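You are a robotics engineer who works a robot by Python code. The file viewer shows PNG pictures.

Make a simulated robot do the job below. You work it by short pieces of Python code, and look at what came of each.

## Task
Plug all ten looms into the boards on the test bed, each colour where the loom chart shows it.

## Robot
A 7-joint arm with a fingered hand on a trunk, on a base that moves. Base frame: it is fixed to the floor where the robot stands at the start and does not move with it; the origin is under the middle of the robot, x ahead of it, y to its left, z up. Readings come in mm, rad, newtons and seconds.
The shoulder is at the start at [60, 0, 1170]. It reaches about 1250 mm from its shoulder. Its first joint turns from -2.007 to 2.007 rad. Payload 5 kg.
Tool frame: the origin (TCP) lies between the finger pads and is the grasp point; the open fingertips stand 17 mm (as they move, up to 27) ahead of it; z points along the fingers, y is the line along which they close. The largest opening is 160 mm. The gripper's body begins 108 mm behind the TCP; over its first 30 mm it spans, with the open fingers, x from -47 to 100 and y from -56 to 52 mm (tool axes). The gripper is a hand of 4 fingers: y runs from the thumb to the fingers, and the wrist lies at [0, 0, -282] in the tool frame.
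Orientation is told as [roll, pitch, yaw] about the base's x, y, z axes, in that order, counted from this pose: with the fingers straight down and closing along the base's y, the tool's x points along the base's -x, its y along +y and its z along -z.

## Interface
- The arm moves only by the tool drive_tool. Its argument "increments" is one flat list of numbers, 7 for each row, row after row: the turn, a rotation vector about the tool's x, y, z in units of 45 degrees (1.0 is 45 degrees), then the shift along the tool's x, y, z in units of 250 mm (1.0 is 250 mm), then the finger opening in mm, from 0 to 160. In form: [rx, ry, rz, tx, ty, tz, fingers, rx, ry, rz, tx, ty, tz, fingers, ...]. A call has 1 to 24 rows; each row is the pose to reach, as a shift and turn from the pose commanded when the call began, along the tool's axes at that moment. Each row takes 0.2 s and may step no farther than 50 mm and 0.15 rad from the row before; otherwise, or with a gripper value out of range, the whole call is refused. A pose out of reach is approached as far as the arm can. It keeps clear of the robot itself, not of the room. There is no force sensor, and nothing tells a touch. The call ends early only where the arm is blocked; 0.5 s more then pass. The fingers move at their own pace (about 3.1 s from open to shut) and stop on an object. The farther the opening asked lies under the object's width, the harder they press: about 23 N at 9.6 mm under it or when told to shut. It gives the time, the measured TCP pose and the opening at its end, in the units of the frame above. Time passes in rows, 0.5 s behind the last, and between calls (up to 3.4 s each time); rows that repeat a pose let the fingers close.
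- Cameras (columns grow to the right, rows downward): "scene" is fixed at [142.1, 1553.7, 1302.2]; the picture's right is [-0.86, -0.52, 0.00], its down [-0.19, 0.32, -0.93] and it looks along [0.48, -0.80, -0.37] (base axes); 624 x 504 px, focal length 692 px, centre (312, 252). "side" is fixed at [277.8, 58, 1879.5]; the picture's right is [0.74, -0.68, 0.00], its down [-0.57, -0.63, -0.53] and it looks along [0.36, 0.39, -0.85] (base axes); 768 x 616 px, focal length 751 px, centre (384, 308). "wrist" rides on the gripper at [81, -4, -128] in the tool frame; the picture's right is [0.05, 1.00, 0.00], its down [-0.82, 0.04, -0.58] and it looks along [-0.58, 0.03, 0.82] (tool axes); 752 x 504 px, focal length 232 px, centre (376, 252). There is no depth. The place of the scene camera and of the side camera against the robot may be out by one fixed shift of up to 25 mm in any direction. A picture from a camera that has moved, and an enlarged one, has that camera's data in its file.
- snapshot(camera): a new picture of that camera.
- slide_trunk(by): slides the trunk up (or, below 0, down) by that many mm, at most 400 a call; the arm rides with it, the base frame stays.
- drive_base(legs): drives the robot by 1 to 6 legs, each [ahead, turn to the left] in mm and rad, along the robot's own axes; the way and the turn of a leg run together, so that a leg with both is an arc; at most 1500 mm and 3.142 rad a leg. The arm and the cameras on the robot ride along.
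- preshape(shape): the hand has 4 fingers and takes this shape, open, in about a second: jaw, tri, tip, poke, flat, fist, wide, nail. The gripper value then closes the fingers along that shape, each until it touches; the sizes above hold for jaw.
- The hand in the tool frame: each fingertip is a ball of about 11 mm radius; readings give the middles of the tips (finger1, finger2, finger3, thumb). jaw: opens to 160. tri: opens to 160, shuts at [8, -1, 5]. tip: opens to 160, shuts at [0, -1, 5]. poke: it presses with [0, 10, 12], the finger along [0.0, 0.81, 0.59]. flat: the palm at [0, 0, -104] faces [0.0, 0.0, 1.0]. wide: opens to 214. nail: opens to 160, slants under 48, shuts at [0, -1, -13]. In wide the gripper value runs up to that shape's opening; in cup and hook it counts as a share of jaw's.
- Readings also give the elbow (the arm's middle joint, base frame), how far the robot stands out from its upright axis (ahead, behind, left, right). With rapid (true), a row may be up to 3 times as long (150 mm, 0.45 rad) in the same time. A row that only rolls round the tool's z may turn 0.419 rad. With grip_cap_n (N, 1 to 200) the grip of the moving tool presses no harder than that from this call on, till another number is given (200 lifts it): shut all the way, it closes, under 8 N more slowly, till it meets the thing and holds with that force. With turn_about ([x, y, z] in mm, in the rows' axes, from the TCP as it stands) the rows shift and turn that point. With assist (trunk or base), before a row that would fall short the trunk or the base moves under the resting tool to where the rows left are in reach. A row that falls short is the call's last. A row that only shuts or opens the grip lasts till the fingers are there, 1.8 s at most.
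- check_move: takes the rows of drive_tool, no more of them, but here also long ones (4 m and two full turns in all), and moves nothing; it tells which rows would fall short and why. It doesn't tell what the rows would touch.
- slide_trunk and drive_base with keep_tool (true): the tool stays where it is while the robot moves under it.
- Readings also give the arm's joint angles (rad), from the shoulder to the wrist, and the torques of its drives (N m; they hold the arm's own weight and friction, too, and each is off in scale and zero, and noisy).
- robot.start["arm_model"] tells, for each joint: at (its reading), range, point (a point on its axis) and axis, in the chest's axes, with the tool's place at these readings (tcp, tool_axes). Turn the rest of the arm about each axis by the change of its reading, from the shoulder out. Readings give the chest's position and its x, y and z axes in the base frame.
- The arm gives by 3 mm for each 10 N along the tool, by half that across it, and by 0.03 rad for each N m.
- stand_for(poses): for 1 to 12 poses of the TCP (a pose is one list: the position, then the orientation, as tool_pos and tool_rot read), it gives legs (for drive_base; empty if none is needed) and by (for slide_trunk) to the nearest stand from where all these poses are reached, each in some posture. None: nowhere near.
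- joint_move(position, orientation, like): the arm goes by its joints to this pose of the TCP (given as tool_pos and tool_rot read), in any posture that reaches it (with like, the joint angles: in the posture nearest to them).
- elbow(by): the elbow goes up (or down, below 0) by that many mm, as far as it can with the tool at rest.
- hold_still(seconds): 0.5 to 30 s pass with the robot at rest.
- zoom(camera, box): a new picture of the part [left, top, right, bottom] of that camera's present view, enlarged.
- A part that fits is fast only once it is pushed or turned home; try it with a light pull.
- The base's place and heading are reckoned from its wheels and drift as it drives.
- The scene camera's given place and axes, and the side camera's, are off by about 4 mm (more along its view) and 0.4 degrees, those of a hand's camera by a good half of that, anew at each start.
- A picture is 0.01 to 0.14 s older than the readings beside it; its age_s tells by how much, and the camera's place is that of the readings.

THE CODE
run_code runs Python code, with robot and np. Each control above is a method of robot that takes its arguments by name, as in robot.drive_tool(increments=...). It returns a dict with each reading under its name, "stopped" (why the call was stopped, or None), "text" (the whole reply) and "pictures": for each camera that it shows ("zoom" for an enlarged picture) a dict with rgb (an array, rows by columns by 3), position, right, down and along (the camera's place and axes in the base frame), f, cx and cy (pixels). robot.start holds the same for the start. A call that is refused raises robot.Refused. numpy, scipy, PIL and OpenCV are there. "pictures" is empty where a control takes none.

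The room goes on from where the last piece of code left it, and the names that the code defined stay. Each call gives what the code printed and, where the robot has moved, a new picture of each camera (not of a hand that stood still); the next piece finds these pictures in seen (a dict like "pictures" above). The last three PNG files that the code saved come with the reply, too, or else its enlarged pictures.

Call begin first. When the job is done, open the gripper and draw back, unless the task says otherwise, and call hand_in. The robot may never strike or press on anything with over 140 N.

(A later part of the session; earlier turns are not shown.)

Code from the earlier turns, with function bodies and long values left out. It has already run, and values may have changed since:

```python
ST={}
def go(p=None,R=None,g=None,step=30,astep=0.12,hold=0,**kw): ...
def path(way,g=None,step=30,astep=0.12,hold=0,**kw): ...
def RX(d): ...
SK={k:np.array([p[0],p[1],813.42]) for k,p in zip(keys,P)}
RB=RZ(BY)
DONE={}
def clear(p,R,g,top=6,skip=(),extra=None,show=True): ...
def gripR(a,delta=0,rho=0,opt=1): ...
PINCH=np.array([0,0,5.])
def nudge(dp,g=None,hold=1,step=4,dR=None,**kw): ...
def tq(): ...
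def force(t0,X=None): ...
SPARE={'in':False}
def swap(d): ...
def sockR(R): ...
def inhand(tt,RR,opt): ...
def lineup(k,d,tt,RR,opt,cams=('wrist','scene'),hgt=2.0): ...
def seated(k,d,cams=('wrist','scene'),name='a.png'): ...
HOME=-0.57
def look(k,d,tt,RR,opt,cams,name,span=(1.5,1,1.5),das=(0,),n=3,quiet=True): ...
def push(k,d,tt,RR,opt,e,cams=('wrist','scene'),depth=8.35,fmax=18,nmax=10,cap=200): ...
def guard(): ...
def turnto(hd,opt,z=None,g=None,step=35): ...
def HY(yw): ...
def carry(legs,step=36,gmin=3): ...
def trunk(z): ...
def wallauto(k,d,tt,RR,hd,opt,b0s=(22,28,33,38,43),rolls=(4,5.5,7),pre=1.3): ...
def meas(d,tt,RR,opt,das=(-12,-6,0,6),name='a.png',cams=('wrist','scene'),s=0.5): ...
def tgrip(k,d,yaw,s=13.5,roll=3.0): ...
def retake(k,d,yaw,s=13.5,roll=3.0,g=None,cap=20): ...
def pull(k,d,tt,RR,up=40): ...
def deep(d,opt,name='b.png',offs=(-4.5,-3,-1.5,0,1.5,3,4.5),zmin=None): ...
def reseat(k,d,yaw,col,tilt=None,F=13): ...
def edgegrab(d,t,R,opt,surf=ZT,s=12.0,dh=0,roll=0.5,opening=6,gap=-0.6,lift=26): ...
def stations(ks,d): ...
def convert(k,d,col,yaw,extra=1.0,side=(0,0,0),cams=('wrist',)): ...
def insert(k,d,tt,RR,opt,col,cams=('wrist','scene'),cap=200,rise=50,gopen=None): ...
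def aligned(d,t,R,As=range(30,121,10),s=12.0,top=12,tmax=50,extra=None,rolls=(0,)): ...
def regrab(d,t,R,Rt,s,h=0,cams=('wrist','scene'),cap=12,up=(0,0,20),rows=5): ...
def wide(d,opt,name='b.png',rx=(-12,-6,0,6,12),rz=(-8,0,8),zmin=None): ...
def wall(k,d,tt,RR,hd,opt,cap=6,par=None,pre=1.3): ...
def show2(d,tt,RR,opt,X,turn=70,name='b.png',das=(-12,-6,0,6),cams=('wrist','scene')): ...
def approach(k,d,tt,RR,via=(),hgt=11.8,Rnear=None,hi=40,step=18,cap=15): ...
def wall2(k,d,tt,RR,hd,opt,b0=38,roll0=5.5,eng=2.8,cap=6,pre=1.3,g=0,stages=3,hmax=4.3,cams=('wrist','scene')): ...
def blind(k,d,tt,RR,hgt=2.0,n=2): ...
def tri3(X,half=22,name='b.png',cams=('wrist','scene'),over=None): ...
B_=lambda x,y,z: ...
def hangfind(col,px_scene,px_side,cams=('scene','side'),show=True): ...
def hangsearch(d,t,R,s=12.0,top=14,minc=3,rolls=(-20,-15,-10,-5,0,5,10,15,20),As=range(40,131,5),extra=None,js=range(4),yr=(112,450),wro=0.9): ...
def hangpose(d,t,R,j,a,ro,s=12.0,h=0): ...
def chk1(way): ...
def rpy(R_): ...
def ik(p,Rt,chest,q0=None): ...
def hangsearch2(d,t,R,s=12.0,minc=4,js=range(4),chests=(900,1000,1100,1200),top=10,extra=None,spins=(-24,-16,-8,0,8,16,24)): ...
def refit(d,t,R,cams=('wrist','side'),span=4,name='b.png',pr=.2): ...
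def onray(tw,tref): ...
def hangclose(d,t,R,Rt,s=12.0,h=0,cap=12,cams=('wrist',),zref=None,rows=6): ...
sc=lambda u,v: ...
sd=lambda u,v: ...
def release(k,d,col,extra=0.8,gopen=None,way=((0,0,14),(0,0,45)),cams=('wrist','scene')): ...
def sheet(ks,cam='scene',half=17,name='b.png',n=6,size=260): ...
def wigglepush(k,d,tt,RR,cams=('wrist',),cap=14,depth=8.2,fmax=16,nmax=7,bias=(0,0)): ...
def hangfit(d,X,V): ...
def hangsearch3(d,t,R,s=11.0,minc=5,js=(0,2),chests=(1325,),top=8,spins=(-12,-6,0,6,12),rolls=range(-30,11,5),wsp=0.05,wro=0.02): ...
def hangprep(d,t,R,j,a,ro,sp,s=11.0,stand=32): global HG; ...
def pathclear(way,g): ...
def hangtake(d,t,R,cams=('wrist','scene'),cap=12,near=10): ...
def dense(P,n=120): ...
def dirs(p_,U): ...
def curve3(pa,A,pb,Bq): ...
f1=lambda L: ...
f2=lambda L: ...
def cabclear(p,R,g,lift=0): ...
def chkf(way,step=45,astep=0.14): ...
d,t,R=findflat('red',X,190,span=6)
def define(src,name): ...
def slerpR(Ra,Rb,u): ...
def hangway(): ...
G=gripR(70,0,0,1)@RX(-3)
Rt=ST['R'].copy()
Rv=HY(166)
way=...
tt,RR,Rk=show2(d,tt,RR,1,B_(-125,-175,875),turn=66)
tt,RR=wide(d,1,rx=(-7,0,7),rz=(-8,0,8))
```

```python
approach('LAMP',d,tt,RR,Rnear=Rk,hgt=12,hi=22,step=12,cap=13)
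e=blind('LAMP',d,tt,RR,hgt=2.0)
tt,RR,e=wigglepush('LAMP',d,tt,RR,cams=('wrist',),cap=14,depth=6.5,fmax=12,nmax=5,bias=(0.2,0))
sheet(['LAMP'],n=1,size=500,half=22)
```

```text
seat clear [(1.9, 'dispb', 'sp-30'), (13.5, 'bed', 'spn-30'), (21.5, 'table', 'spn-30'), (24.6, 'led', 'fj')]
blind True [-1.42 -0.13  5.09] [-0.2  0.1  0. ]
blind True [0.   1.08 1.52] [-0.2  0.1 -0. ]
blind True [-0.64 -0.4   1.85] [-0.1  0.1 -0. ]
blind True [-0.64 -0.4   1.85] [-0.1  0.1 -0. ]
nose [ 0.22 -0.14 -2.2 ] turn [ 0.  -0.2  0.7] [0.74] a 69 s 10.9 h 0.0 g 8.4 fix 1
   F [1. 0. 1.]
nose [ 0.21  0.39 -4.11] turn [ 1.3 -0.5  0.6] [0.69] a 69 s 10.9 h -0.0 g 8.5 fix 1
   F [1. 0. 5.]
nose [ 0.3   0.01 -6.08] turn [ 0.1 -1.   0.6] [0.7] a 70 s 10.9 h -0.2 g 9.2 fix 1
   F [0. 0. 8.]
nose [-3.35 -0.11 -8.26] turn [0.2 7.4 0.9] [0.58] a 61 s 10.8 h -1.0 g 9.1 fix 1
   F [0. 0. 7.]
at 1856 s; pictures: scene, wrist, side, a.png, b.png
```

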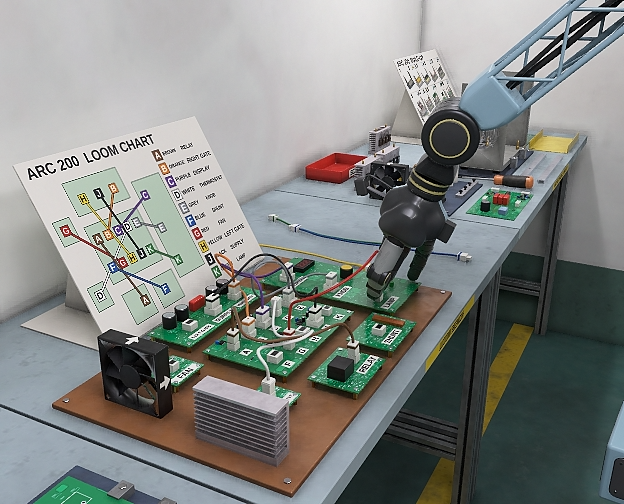

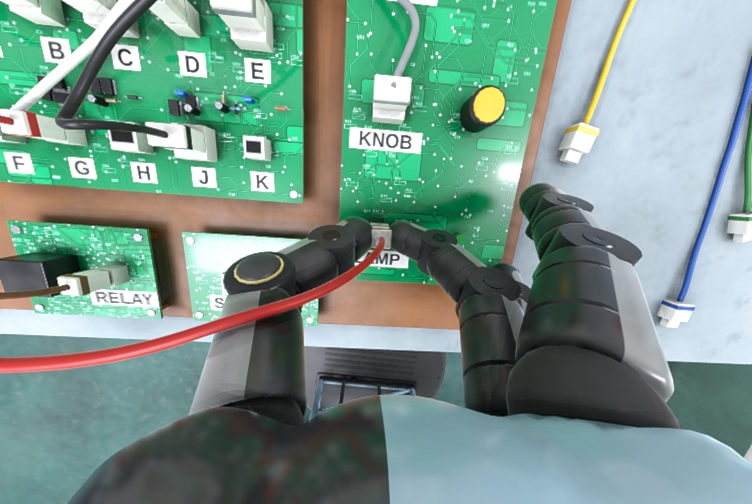

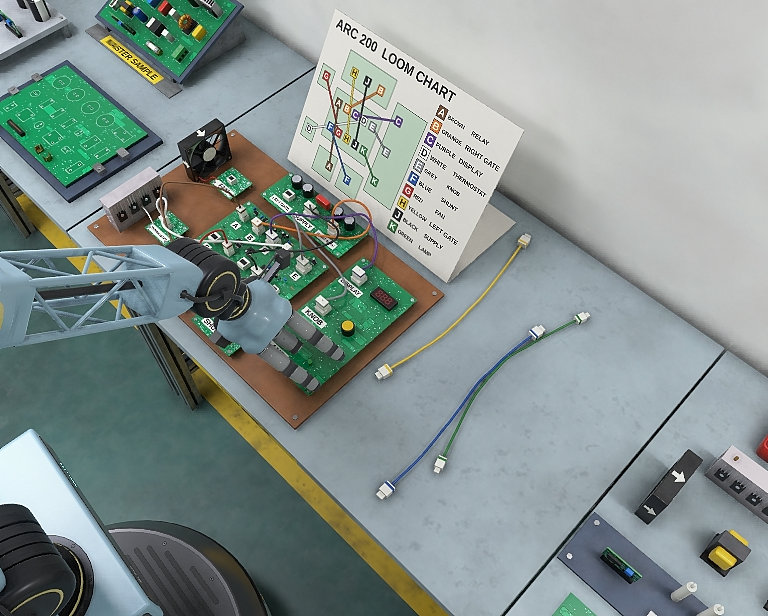

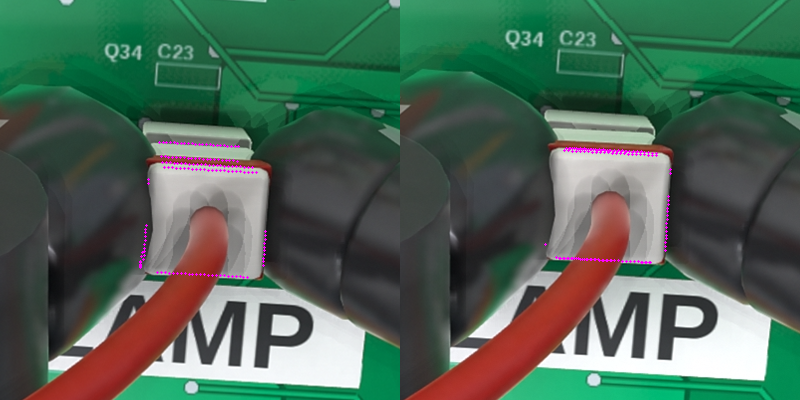

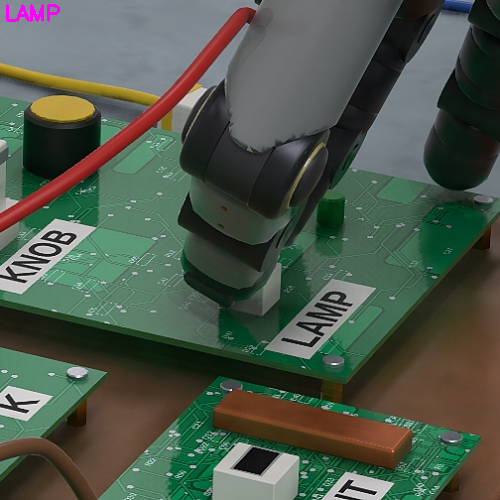

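```python
ST['plug']=(SK['LAMP']+[0,0,HOME],sockR(ST['plug'][1]))
r=release('LAMP',d,'red',extra=1.0,gopen=d['W']+9,way=((0,0,12),(-25,0,45),(-45,-5,70))); DONE.pop('LAMP')
print(ST['q'])
```

```text
press [-0.  2.  7.] unload [ 1. -0.  3.]
LAMP shoulder [-0.03 -0.1  -0.37] turn [0.2 0.1 0.9] [0.71, 0.87]
[-0.03 -0.19  0.13  2.34 -0.03  0.62  1.65]
at 1864 s; pictures: scene, wrist, side, a.png
```

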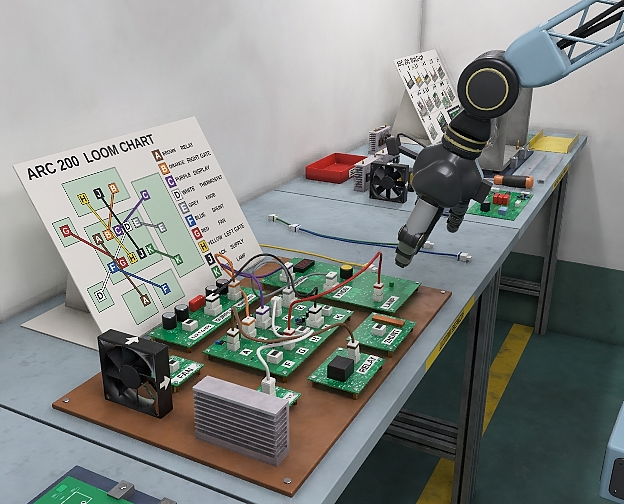

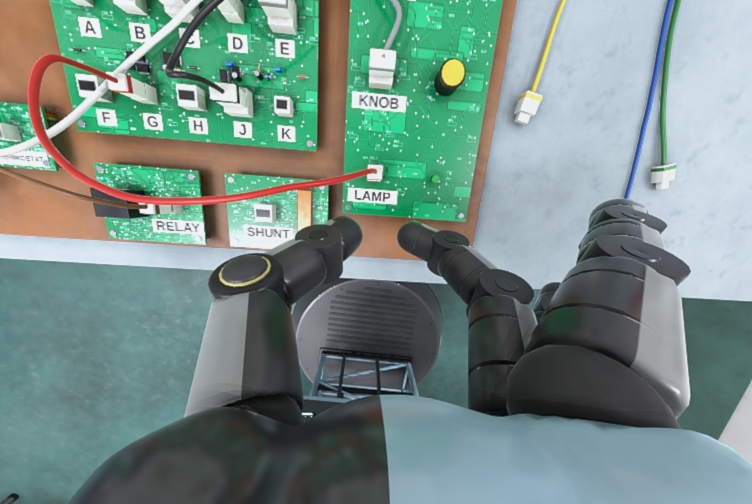

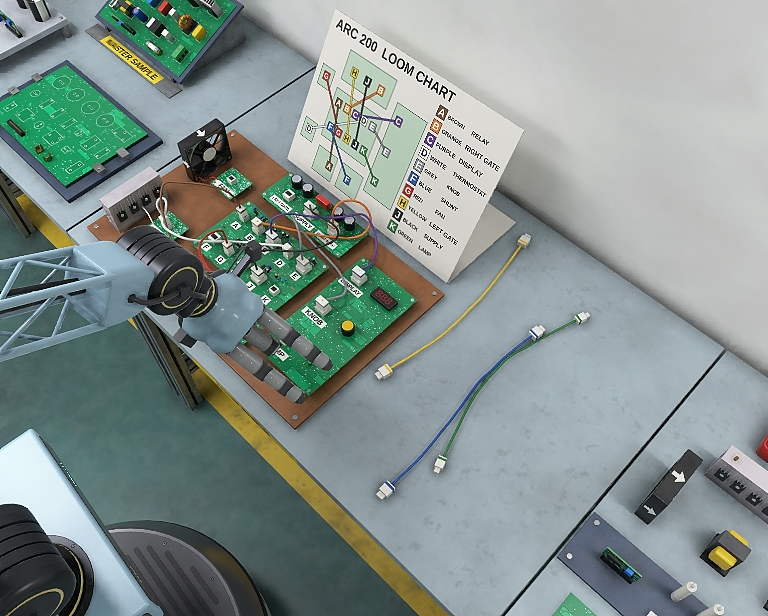

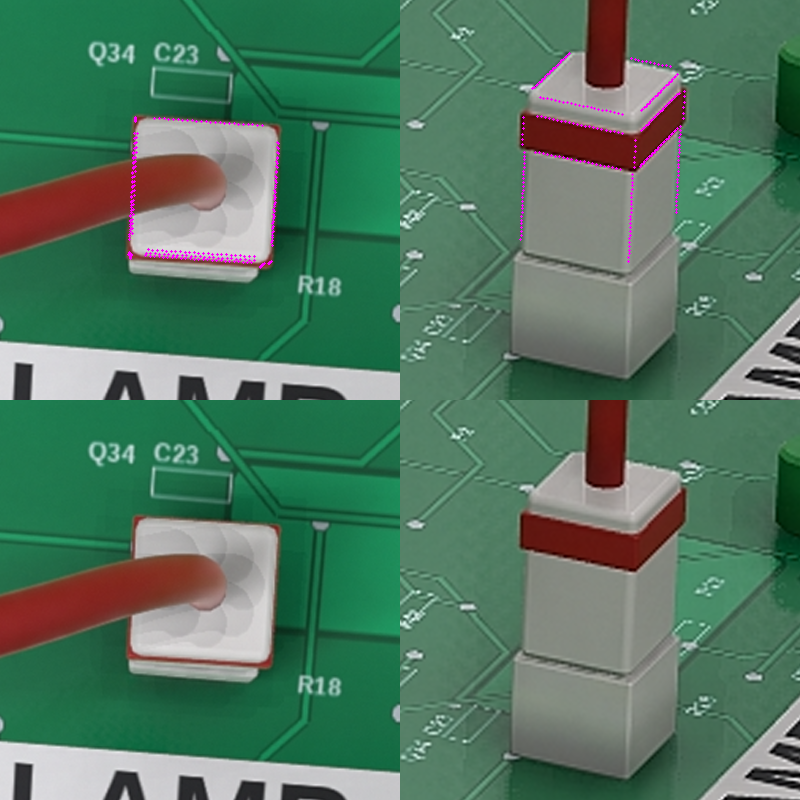

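```python
print([j['range'] for j in robot.start['arm_model']['joints']] if isinstance(robot.start['arm_model'],dict) and 'joints' in robot.start['arm_model'] else robot.start['arm_model'])
go(B_(-135,-175,965),HY(184),step=20)
turnto(400,1); print(ST['q'])
dt=swap(d); p,Rt,t,Q=tgrip('LAMP',dt,450,13); clear(p,Rt,dt['W']+9,top=3)
print(chk1([(p+[0,0,120],Rt),(p+[0,0,40],Rt),(p,Rt)]))
pF,RF,_,_=tgrip('FAN',dt,270,13); SPARE['in']=True; clear(pF,RF,dt['W']-3,top=5); SPARE['in']=False; clear(pF,RF,dt['W']+7,top=5);
```

```text
{'at': [-0.8772, 0.43686, 0.70564, 1.78076, -0.32323, 1.04283, 0.13055], 'range': [[-1.95477, 1.95477], [-0.31416, 2.70526], [-2.56563, 2.56563], [0.03491, 2.56563], [-2.86234, 2.86234], [-2.00713, 2.00713], [-3.00197, 3.00197]], 'point': [[60.0, -0.3, -99.9], [60.0, -0.4, 0.1], [100.5, 48.3, 135.8], [192.5, 202.7, 438.5], [186.8, 351.3, 399.7], [151.4, 619.7, 241.9], [151.4, 619.7, 171.9]], 'axis': [[0.0, 0.0003, -1.0], [-0.7689, 0.6393, 0.0002], [0.2705, 0.3251, 0.9062], [-0.961, 0.0347, 0.2744], [-0.1129, 0.8565, -0.5036], [-0.9914, -0.1306, 0.0], [0.0, 0.0002, -1.0]], 'slides': [False, False, False, False, False, False, False], 'tcp': [151.4, 619.7, -39.9], 'tool_axes': [[-1.0, -0.0004, 0.0], [-0.0004, 1.0, 0.0002], [0.0, 0.0002, -1.0]]}
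[-0.02  0.02  0.1   1.93  0.04  1.21 -2.18]
[(8.4, 'dispb', 'tnail'), (8.4, 'sLAMP', 'ttip'), (8.7, 'sLAMP', 'ftip')]
every row is in reach
[(4.5, 'sFAN', 'ttip'), (4.6, 'sFAN', 'ftip'), (5.7, 'sFAN', 'fnail'), (8.8, 'fanb', 'tnail'), (10.3, 'fanb', 'fnail')]
[(7.6, 'sFAN', 'ttip'), (7.9, 'sFAN', 'ftip'), (8.5, 'fanb', 'tnail'), (10.6, 'fanb', 'fnail'), (10.6, 'sFAN', 'fnail')]
at 1872 s; pictures: scene, wrist, side
```

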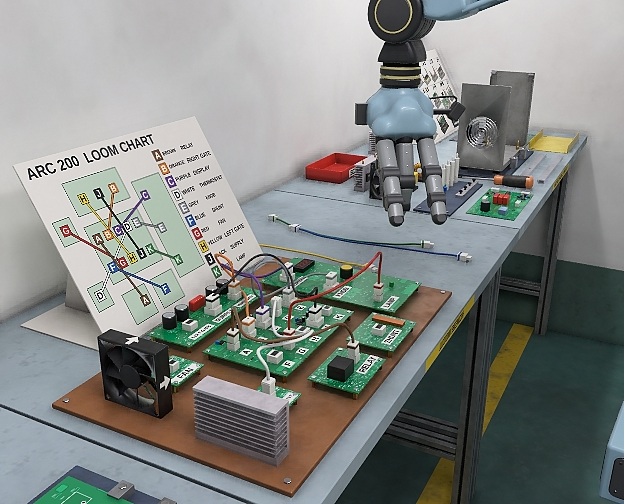

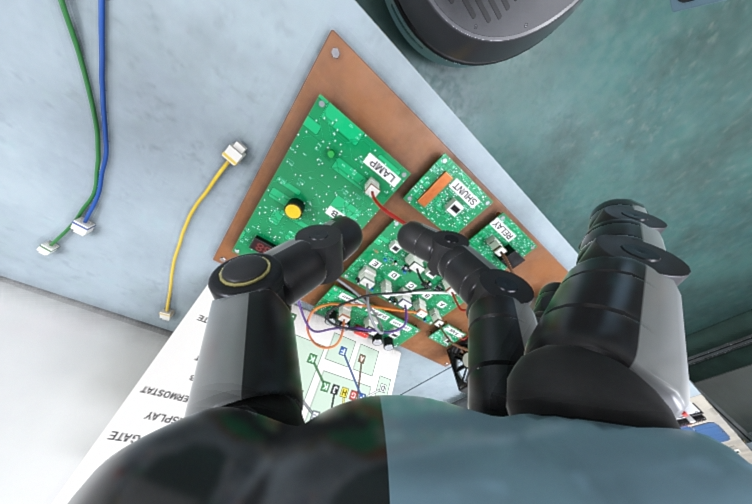

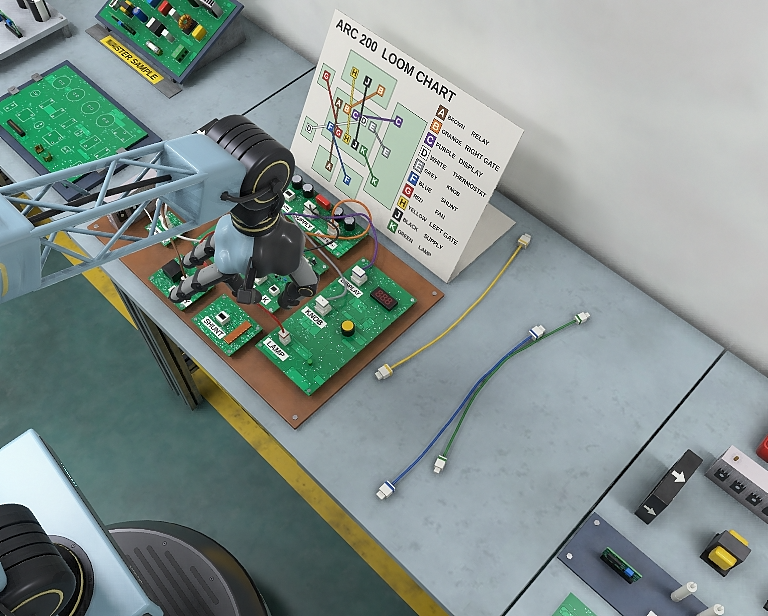

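```python
path([(p+RB@[0,-35,110],Rt),(p+RB@[0,-30,35],Rt)],g=dt['W']+9,step=16); print(ST['q'])
tt,RR=retake('LAMP',dt,450,s=12.5,cap=15)
tt,RR=pull('LAMP',dt,tt,RR); print(inhand(tt,RR,1),ST['r']['fingertips'],ST['q'])
```

```text
[ 0.27  0.08  0.37  1.92 -0.02  1.2  -3.01]
offset [-0.75 -0.36  0.16]
closed 6.0
pull F 1 g 5.6
bed [-118.29 -165.32  854.13] n [ 0.03 -0.01 -1.  ] [0.88, 0.76] a=90.8 pinch [-11.85  -0.7    0.2 ] y [-0.08  1.   -0.  ] g 5.6
(np.float64(90.816026563495), array([-11.85,  -0.7 ,   0.2 ])) [[29.9, 95.4, 4.2], [-0.2, 14.4, 6.9], [-30.3, 94.9, 4.8], [-0.3, -15.6, 3.9]] [ 0.22  0.15  0.4   2.   -0.05  1.05 -3.02]
at 1886 s; pictures: scene, wrist, side, b.png
```

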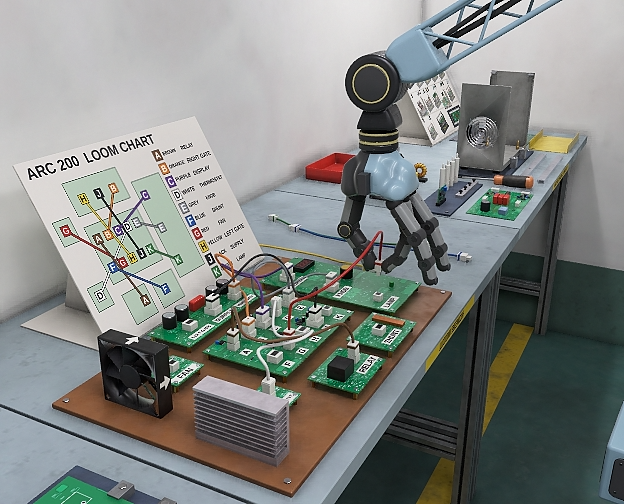

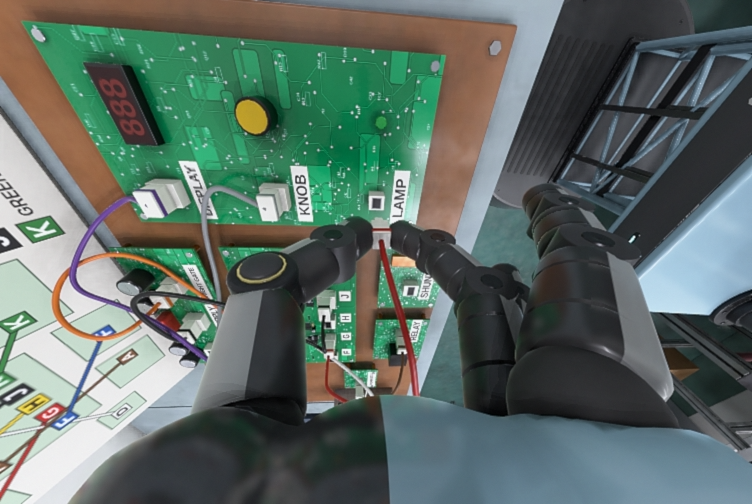

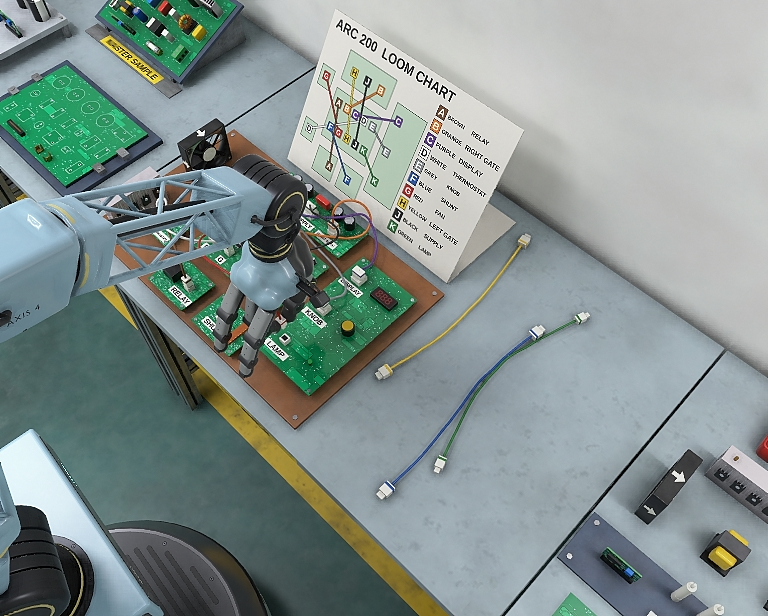

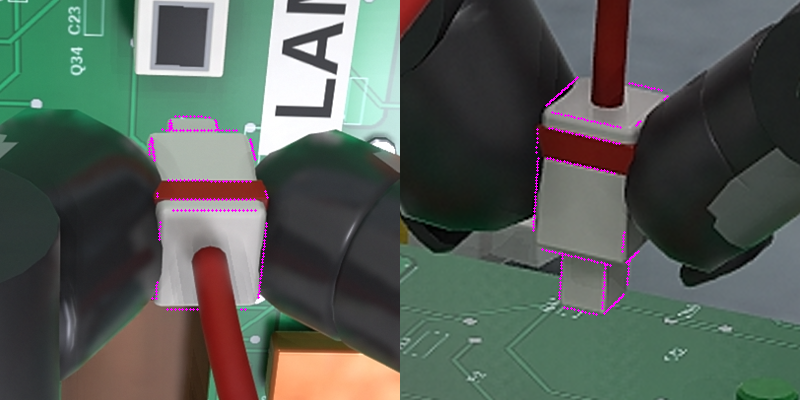

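```python
nudge([0,0,0],g=4.0,hold=2); print(ST['r']['grip_width'],ST['r']['fingertips'])
carry([[(B_(-125,-160,905),450),(B_(-150,-110,965),430)]],step=22,gmin=1); trunk(1000)
carry([[(B_(-185,-10,1010),385),(B_(-160,100,1010),338)]],step=22,gmin=1); print(ST['q'])
carry([[(B_(-70,170,1000),285),(B_(30,175,960),274)]],step=22,gmin=1); print(ST['q'])
tt,RR=meas(dt,tt,RR,1,das=(-6,0,6),s=0.6,cams=('wrist','side'))
```

```text
5.6 [[30.8, 100.8, 1.4], [0.0, 15.3, 6.7], [-29.7, 99.7, 2.4], [0.1, -16.4, 4.2]]
g 5.6 trunk None 1000.9 [ 0.18  0.13  0.47  2.11 -0.04  0.95 -2.49]
g 5.6 [-0.19  0.18  0.51  1.93 -0.09  1.   -0.46]
g 5.6 [-0.44  0.59  0.26  1.43 -0.18  1.11  0.65]
bed [ 29.47 175.02 941.86] n [-0.05  0.02 -1.  ] [0.91, 0.82] a=91.5 pinch [-12.17  -0.84   0.12] y [-0.09  1.    0.  ] g 5.6
at 1897 s; pictures: scene, wrist, side, a.png
```

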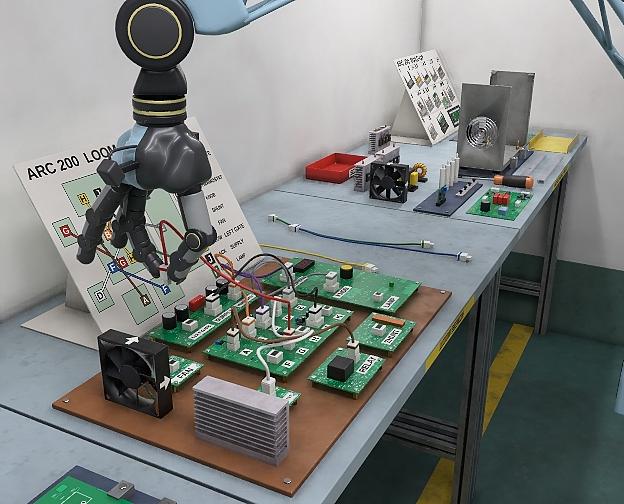

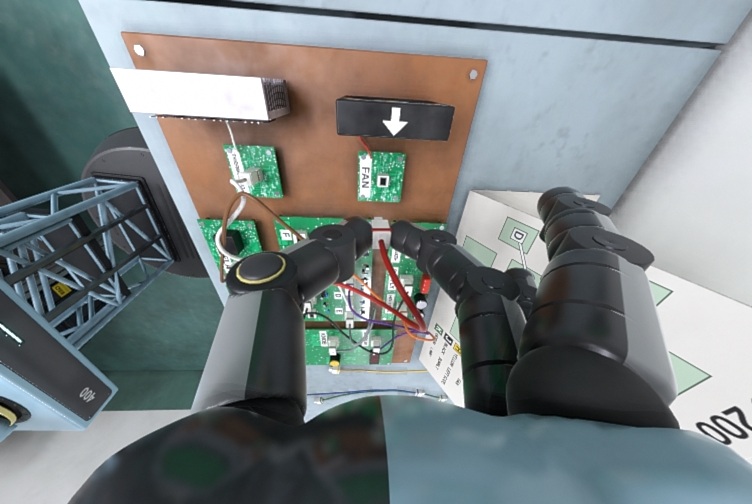

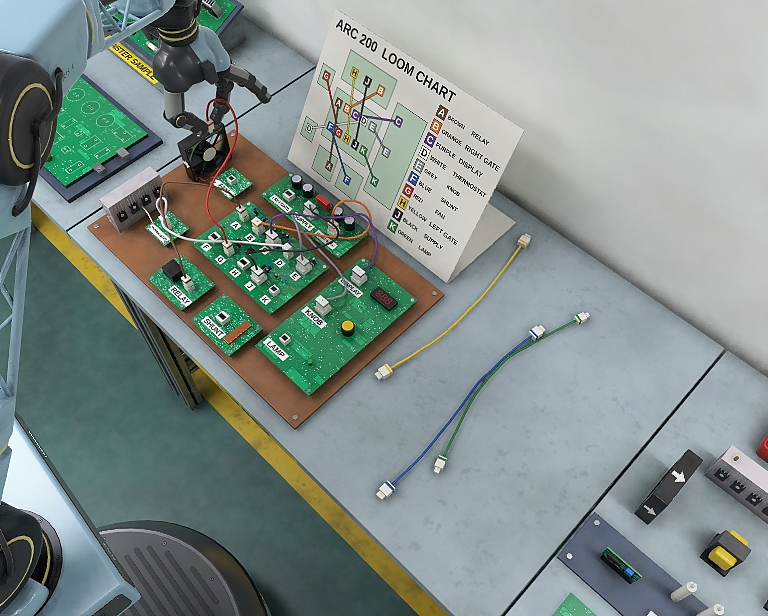

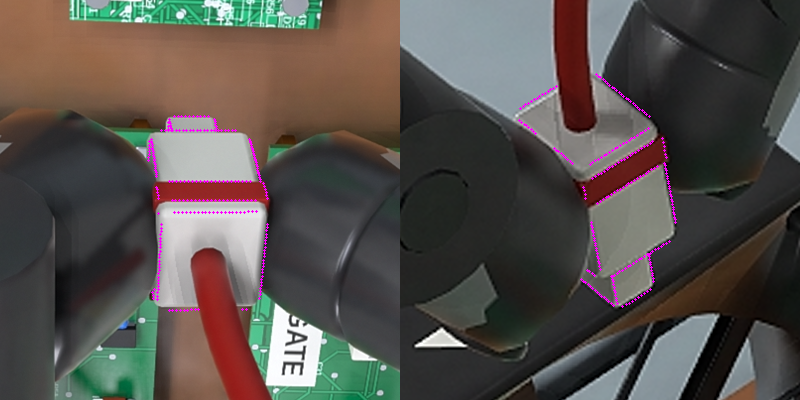

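```python
approach('FAN',dt,tt,RR,hgt=12,hi=40,step=14)
tt,RR,e=lineup('FAN',dt,tt,RR,1,cams=('wrist','side')); print(ST['q'])
```

```text
seat clear [(7.3, 'fanb', 'tnail'), (9.8, 'fanb', 'fnail'), (10.2, 'fanb', 'ttip'), (21.0, 'fan', 'spp30')]
nose [0.66 0.1  3.25] turn [-1.2 -1.6 -0.4] [0.9, 0.85] a 90 s 11.6 h 0.4 g 6.2 fix 0
nose [-0.24 -1.13  2.78] turn [0.1 0.1 0.1] [0.96, 0.91] a 90 s 11.7 h 0.4 g 6.2 fix 0
nose [ 0.07 -1.06  2.4 ] turn [ 0.1 -0.   0.2] [0.96, 0.92] a 90 s 11.9 h 0.2 g 6.2 fix 0
nose [-0.23  0.28  1.76] turn [-0.   0.   0.2] [0.87, 0.93] a 90 s 10.9 h 0.8 g 6.2 fix 0
[-0.44  0.7   0.24  1.52 -0.25  0.9   0.69]
at 1902 s; pictures: scene, wrist, side, a.png
```

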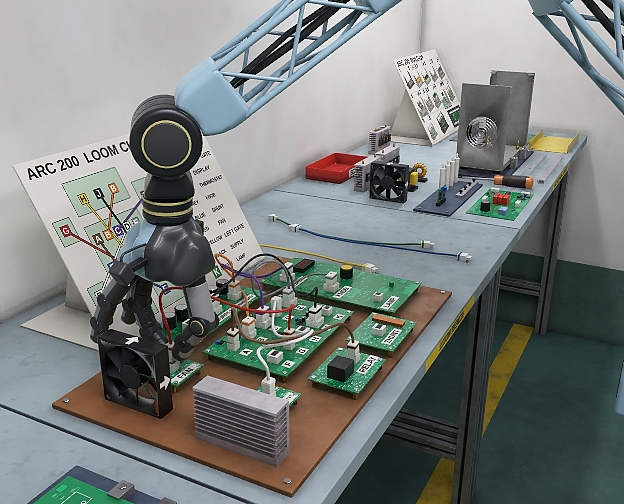

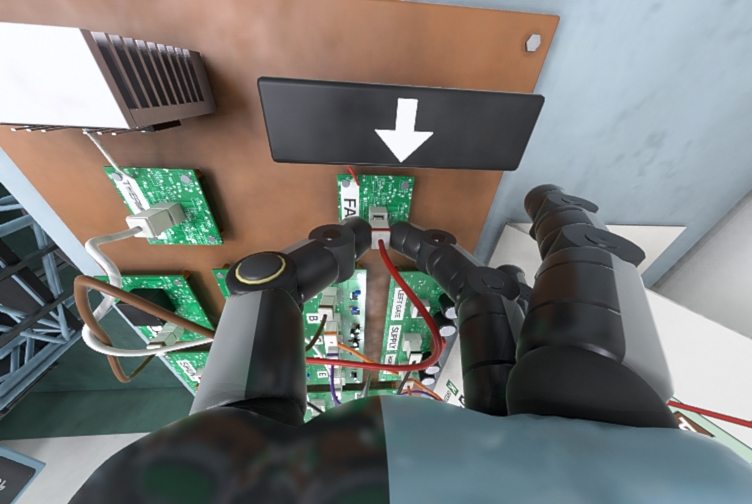

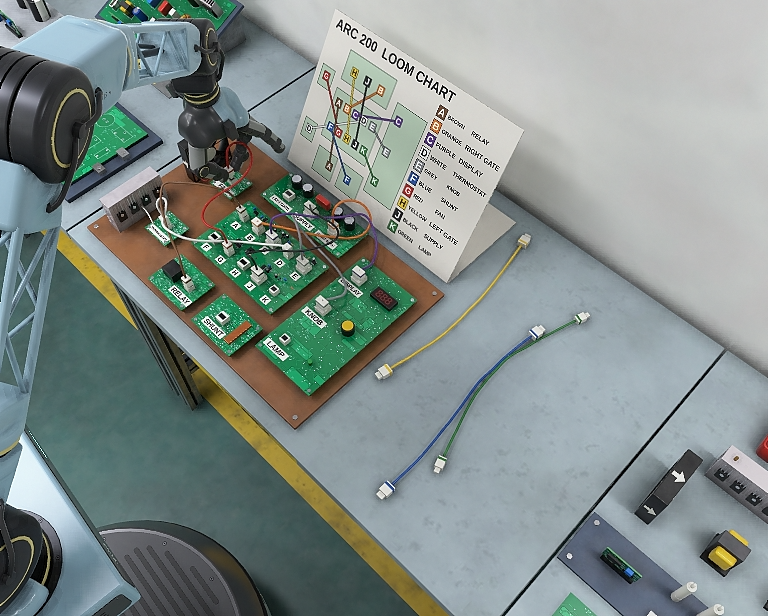

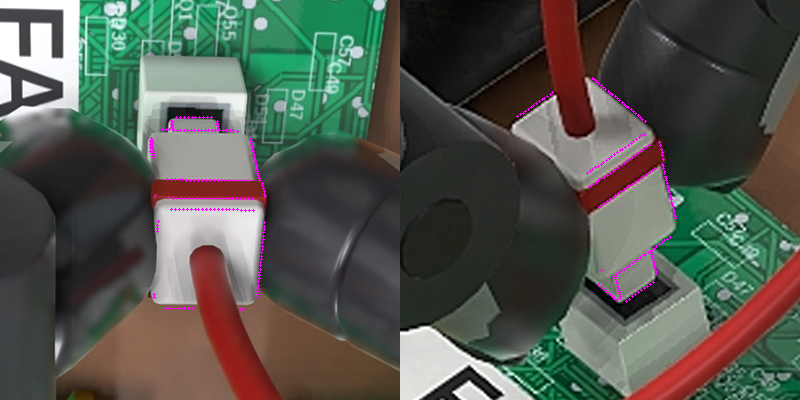

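```python
tt,RR,e=push('FAN',dt,tt,RR,1,e,cams=('wrist','side'),cap=18,fmax=15,depth=8.25)
```

```text
nose [ 0.33  0.21 -0.39] turn [-0.6 -0.5  0.2] [0.94, 0.94] a 90 s 11.5 h 0.4 g 6.8 fix 0
    F [ 0. -0.  1.] cmd 3.0
nose [ 0.31  0.36 -2.15] turn [ 0.3 -1.6  0.2] [0.9, 0.97] a 91 s 11.9 h -0.1 g 6.9 fix 0
    F [ 1. -0.  3.] cmd 5.2
nose [ 0.08 -0.13 -2.85] turn [ 1.  -2.9  0. ] [0.95, 0.95] a 91 s 11.1 h 0.1 g 6.9 fix 0
    F [ 1. -0.  6.] cmd 8.2
nose [ 0.33  0.19 -4.2 ] turn [ 0.3 -0.5 -0.1] [0.89, 0.96] a 91 s 10.9 h 0.1 g 6.5 fix 0
    F [ 0. -0.  8.] cmd 11.2
nose [ 1.74  1.14 -8.85] turn [ 2.5 -0.6 -0.4] [0.58, 0.6] a 93 s 8.5 h 0.6 g 5.1 fix 0
    F [ 1. -0.  2.] cmd 14.2
at 1907 s; pictures: scene, wrist, side, b.png
```

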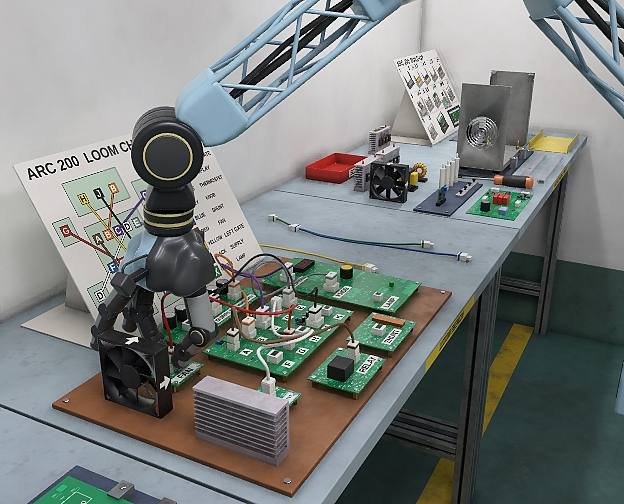

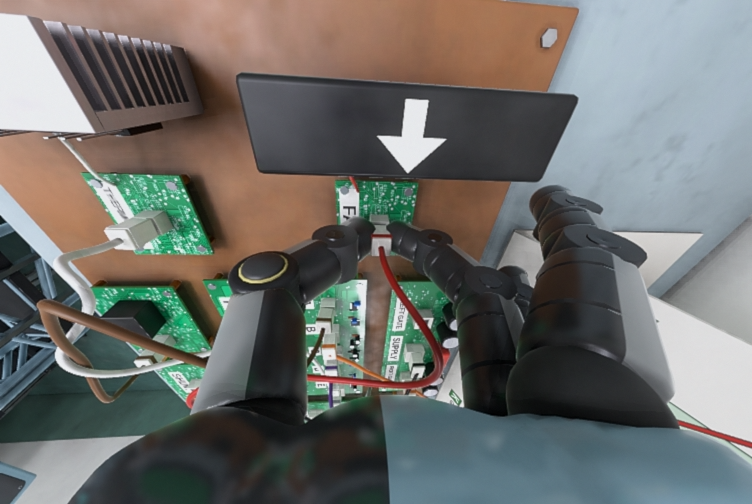

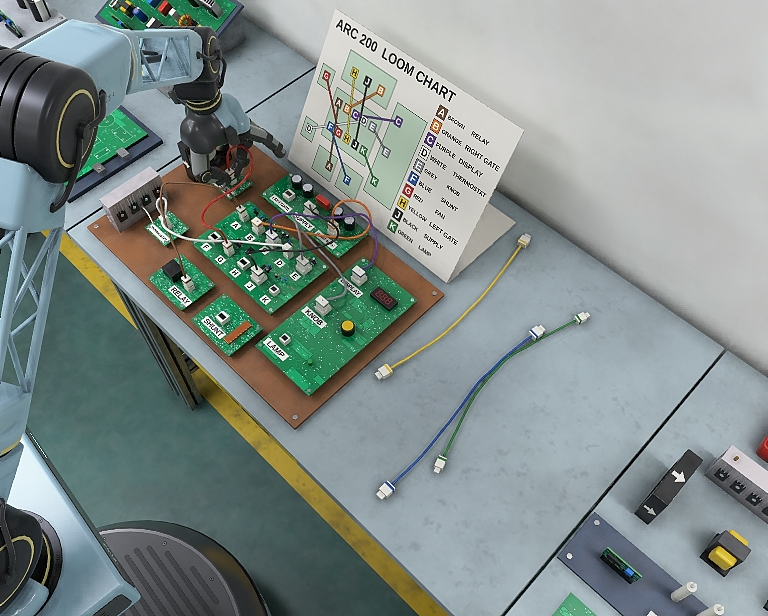

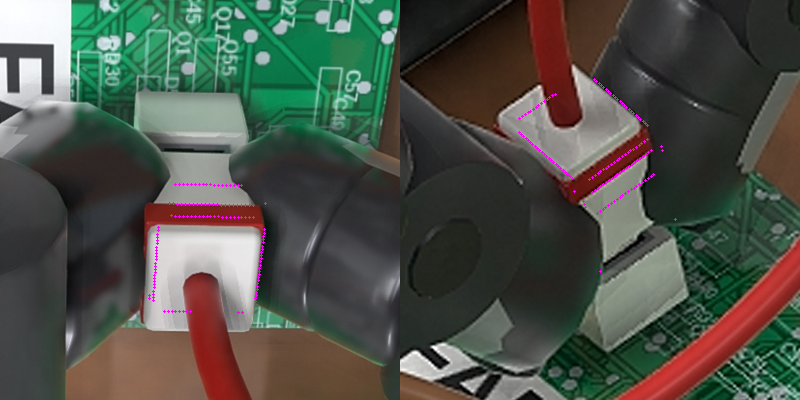

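```python
nudge([0,0,0],g=dt['W']+8,hold=3,grip_cap_n=200); SPARE['in']=False
nudge([0,0,22],step=5,hold=2)
ST['plug']=(SK['FAN']+[0,0,2.5],sockR(ST['plug'][1])); r=seated('FAN',dt,cams=('wrist','side'))
```

```text
FAN shoulder [ 1.19 -0.48  3.76] turn [ 0.7 -0.8 -0.1] [0.8, 0.53]
at 1910 s; pictures: scene, wrist, side, a.png
```

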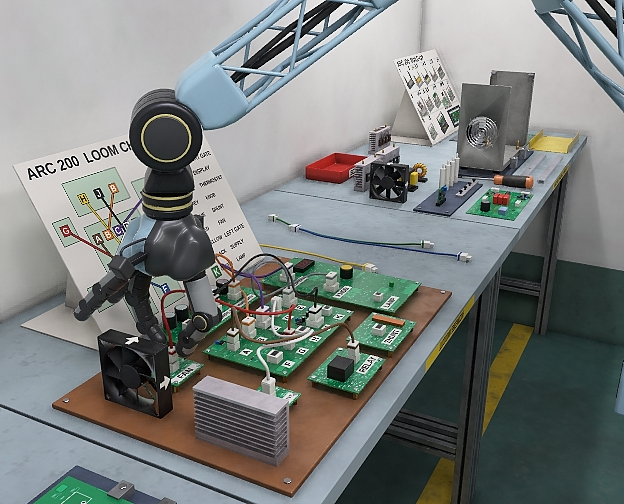

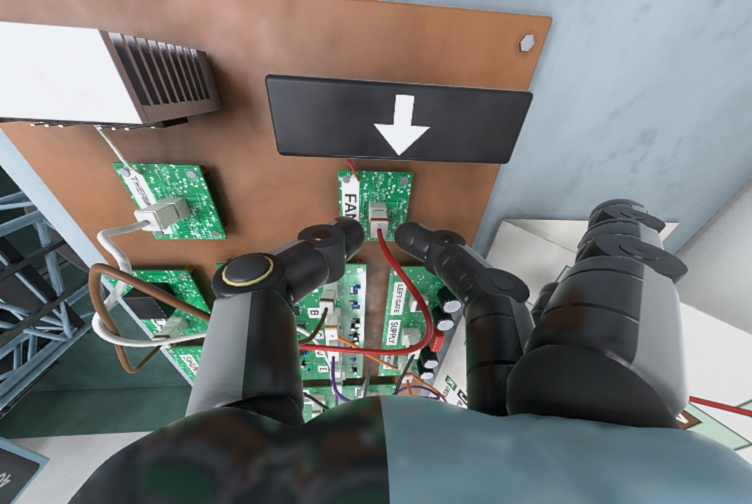

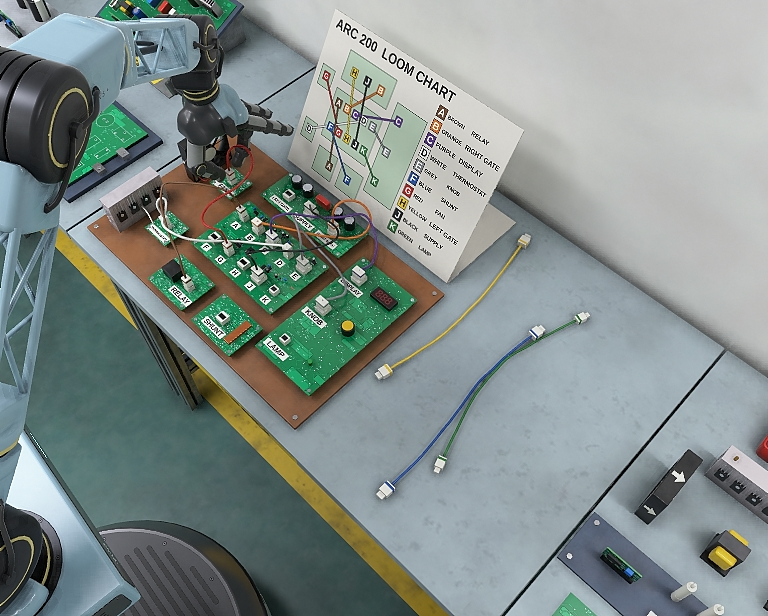

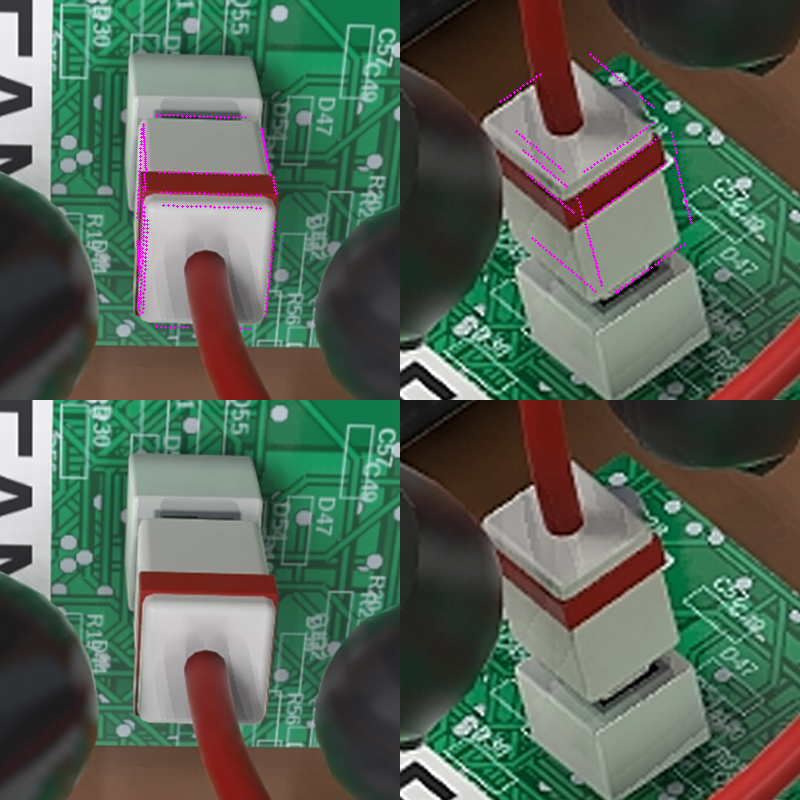

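```python
tt,RR=retake('FAN',dt,270,s=14.5+4.0,cap=22)
tt=tt-RR[:,0]*4.0
ST['t0']=tq()
for i in range(5):
    nudge([0,0,-2.2],step=2.2,hold=1); F=force(ST['t0'])@RB
    tt,RR,e,rv=look('FAN',dt,tt,RR,1,('wrist','side'),'b.png',span=(2,1.5,2.5)); print('   F',F.round(0))
    if e[2]<-8.25 or F[2]>15 or inhand(tt,RR,1)[1][0]>-8: break
```

```text
offset [-0.75 -0.37  0.51]
closed 8.4
nose [ 0.5   0.45 -5.23] turn [ 0.7 -2.  -0.2] [0.94, 0.81] a 91 s 14.6 h 0.5 g 8.4 fix 0
   F [0. 0. 4.]
nose [ 0.38  0.19 -5.1 ] turn [-0.3 -1.9  0. ] [0.93, 0.85] a 90 s 13.6 h 0.8 g 8.7 fix 0
   F [ 0. -1.  8.]
nose [ 0.44 -0.41 -5.1 ] turn [ 0.2 -2.1 -1. ] [0.6, 0.76] a 90 s 12.7 h 1.2 g 9.0 fix 0
   F [-0. -1. 11.]
nose [ 0.24  0.14 -7.37] turn [ 1.  -0.2 -0.1] [0.63, 0.95] a 91 s 12.6 h 1.3 g 9.1 fix 0
   F [-1. -1. 11.]
nose [ 0.86  1.14 -9.26] turn [ 1.3 -0.5 -0.2] [0.97, 1.0] a 91 s 13.5 h 0.6 g 8.9 fix 0
   F [ 0.  0. 15.]
at 1919 s; pictures: scene, wrist, side, b.png
```

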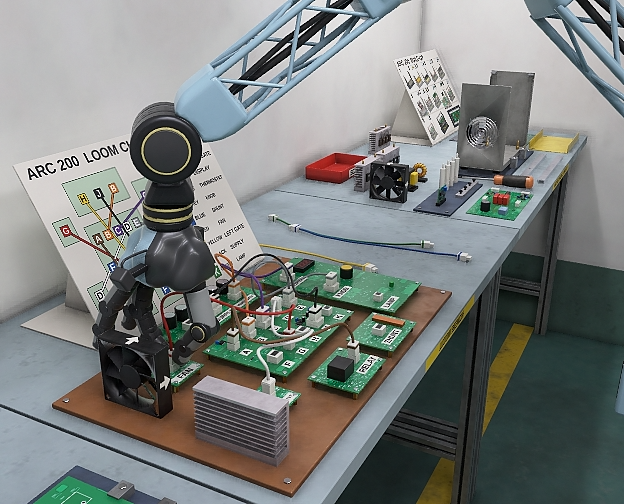

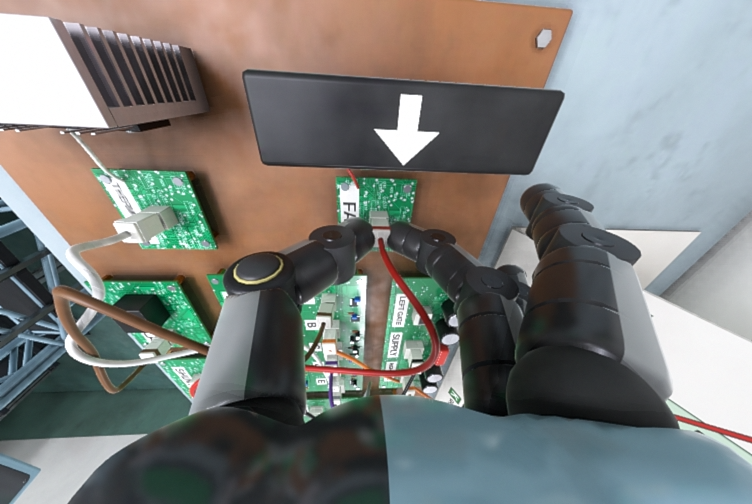

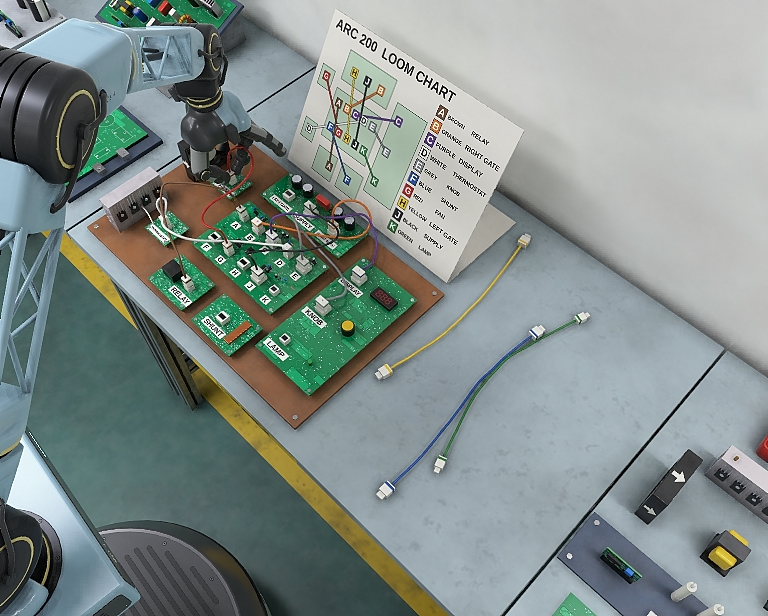

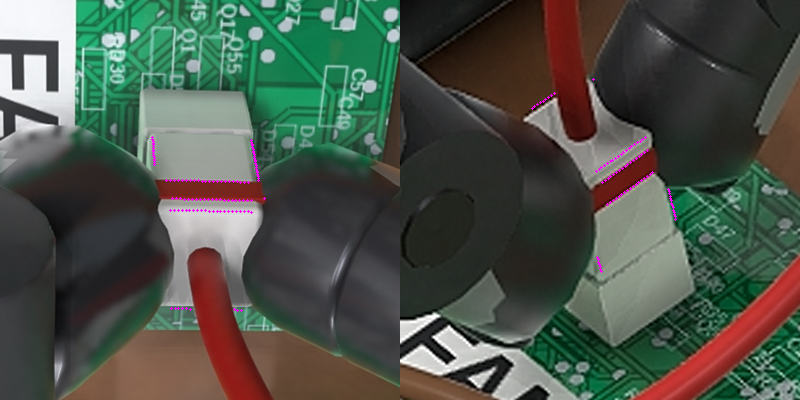

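```python
r=release('FAN',dt,'red',extra=0.5,gopen=dt['W']+8,way=((0,0,14),(0,3,60),(-5,8,130)),cams=('wrist','side'))
sheet(['FAN','G','THERMO','A','RELAY','D'],cam='side',name='b.png'); print(len(DONE))
```

```text
press [ 0.  0. 15.] unload [1. 1. 4.]
FAN shoulder [-0.05 -0.13  0.07] turn [ 0.5 -0.6  0.3] [0.82, 0.94]
14
at 1928 s; pictures: scene, wrist, side, a.png, b.png
```

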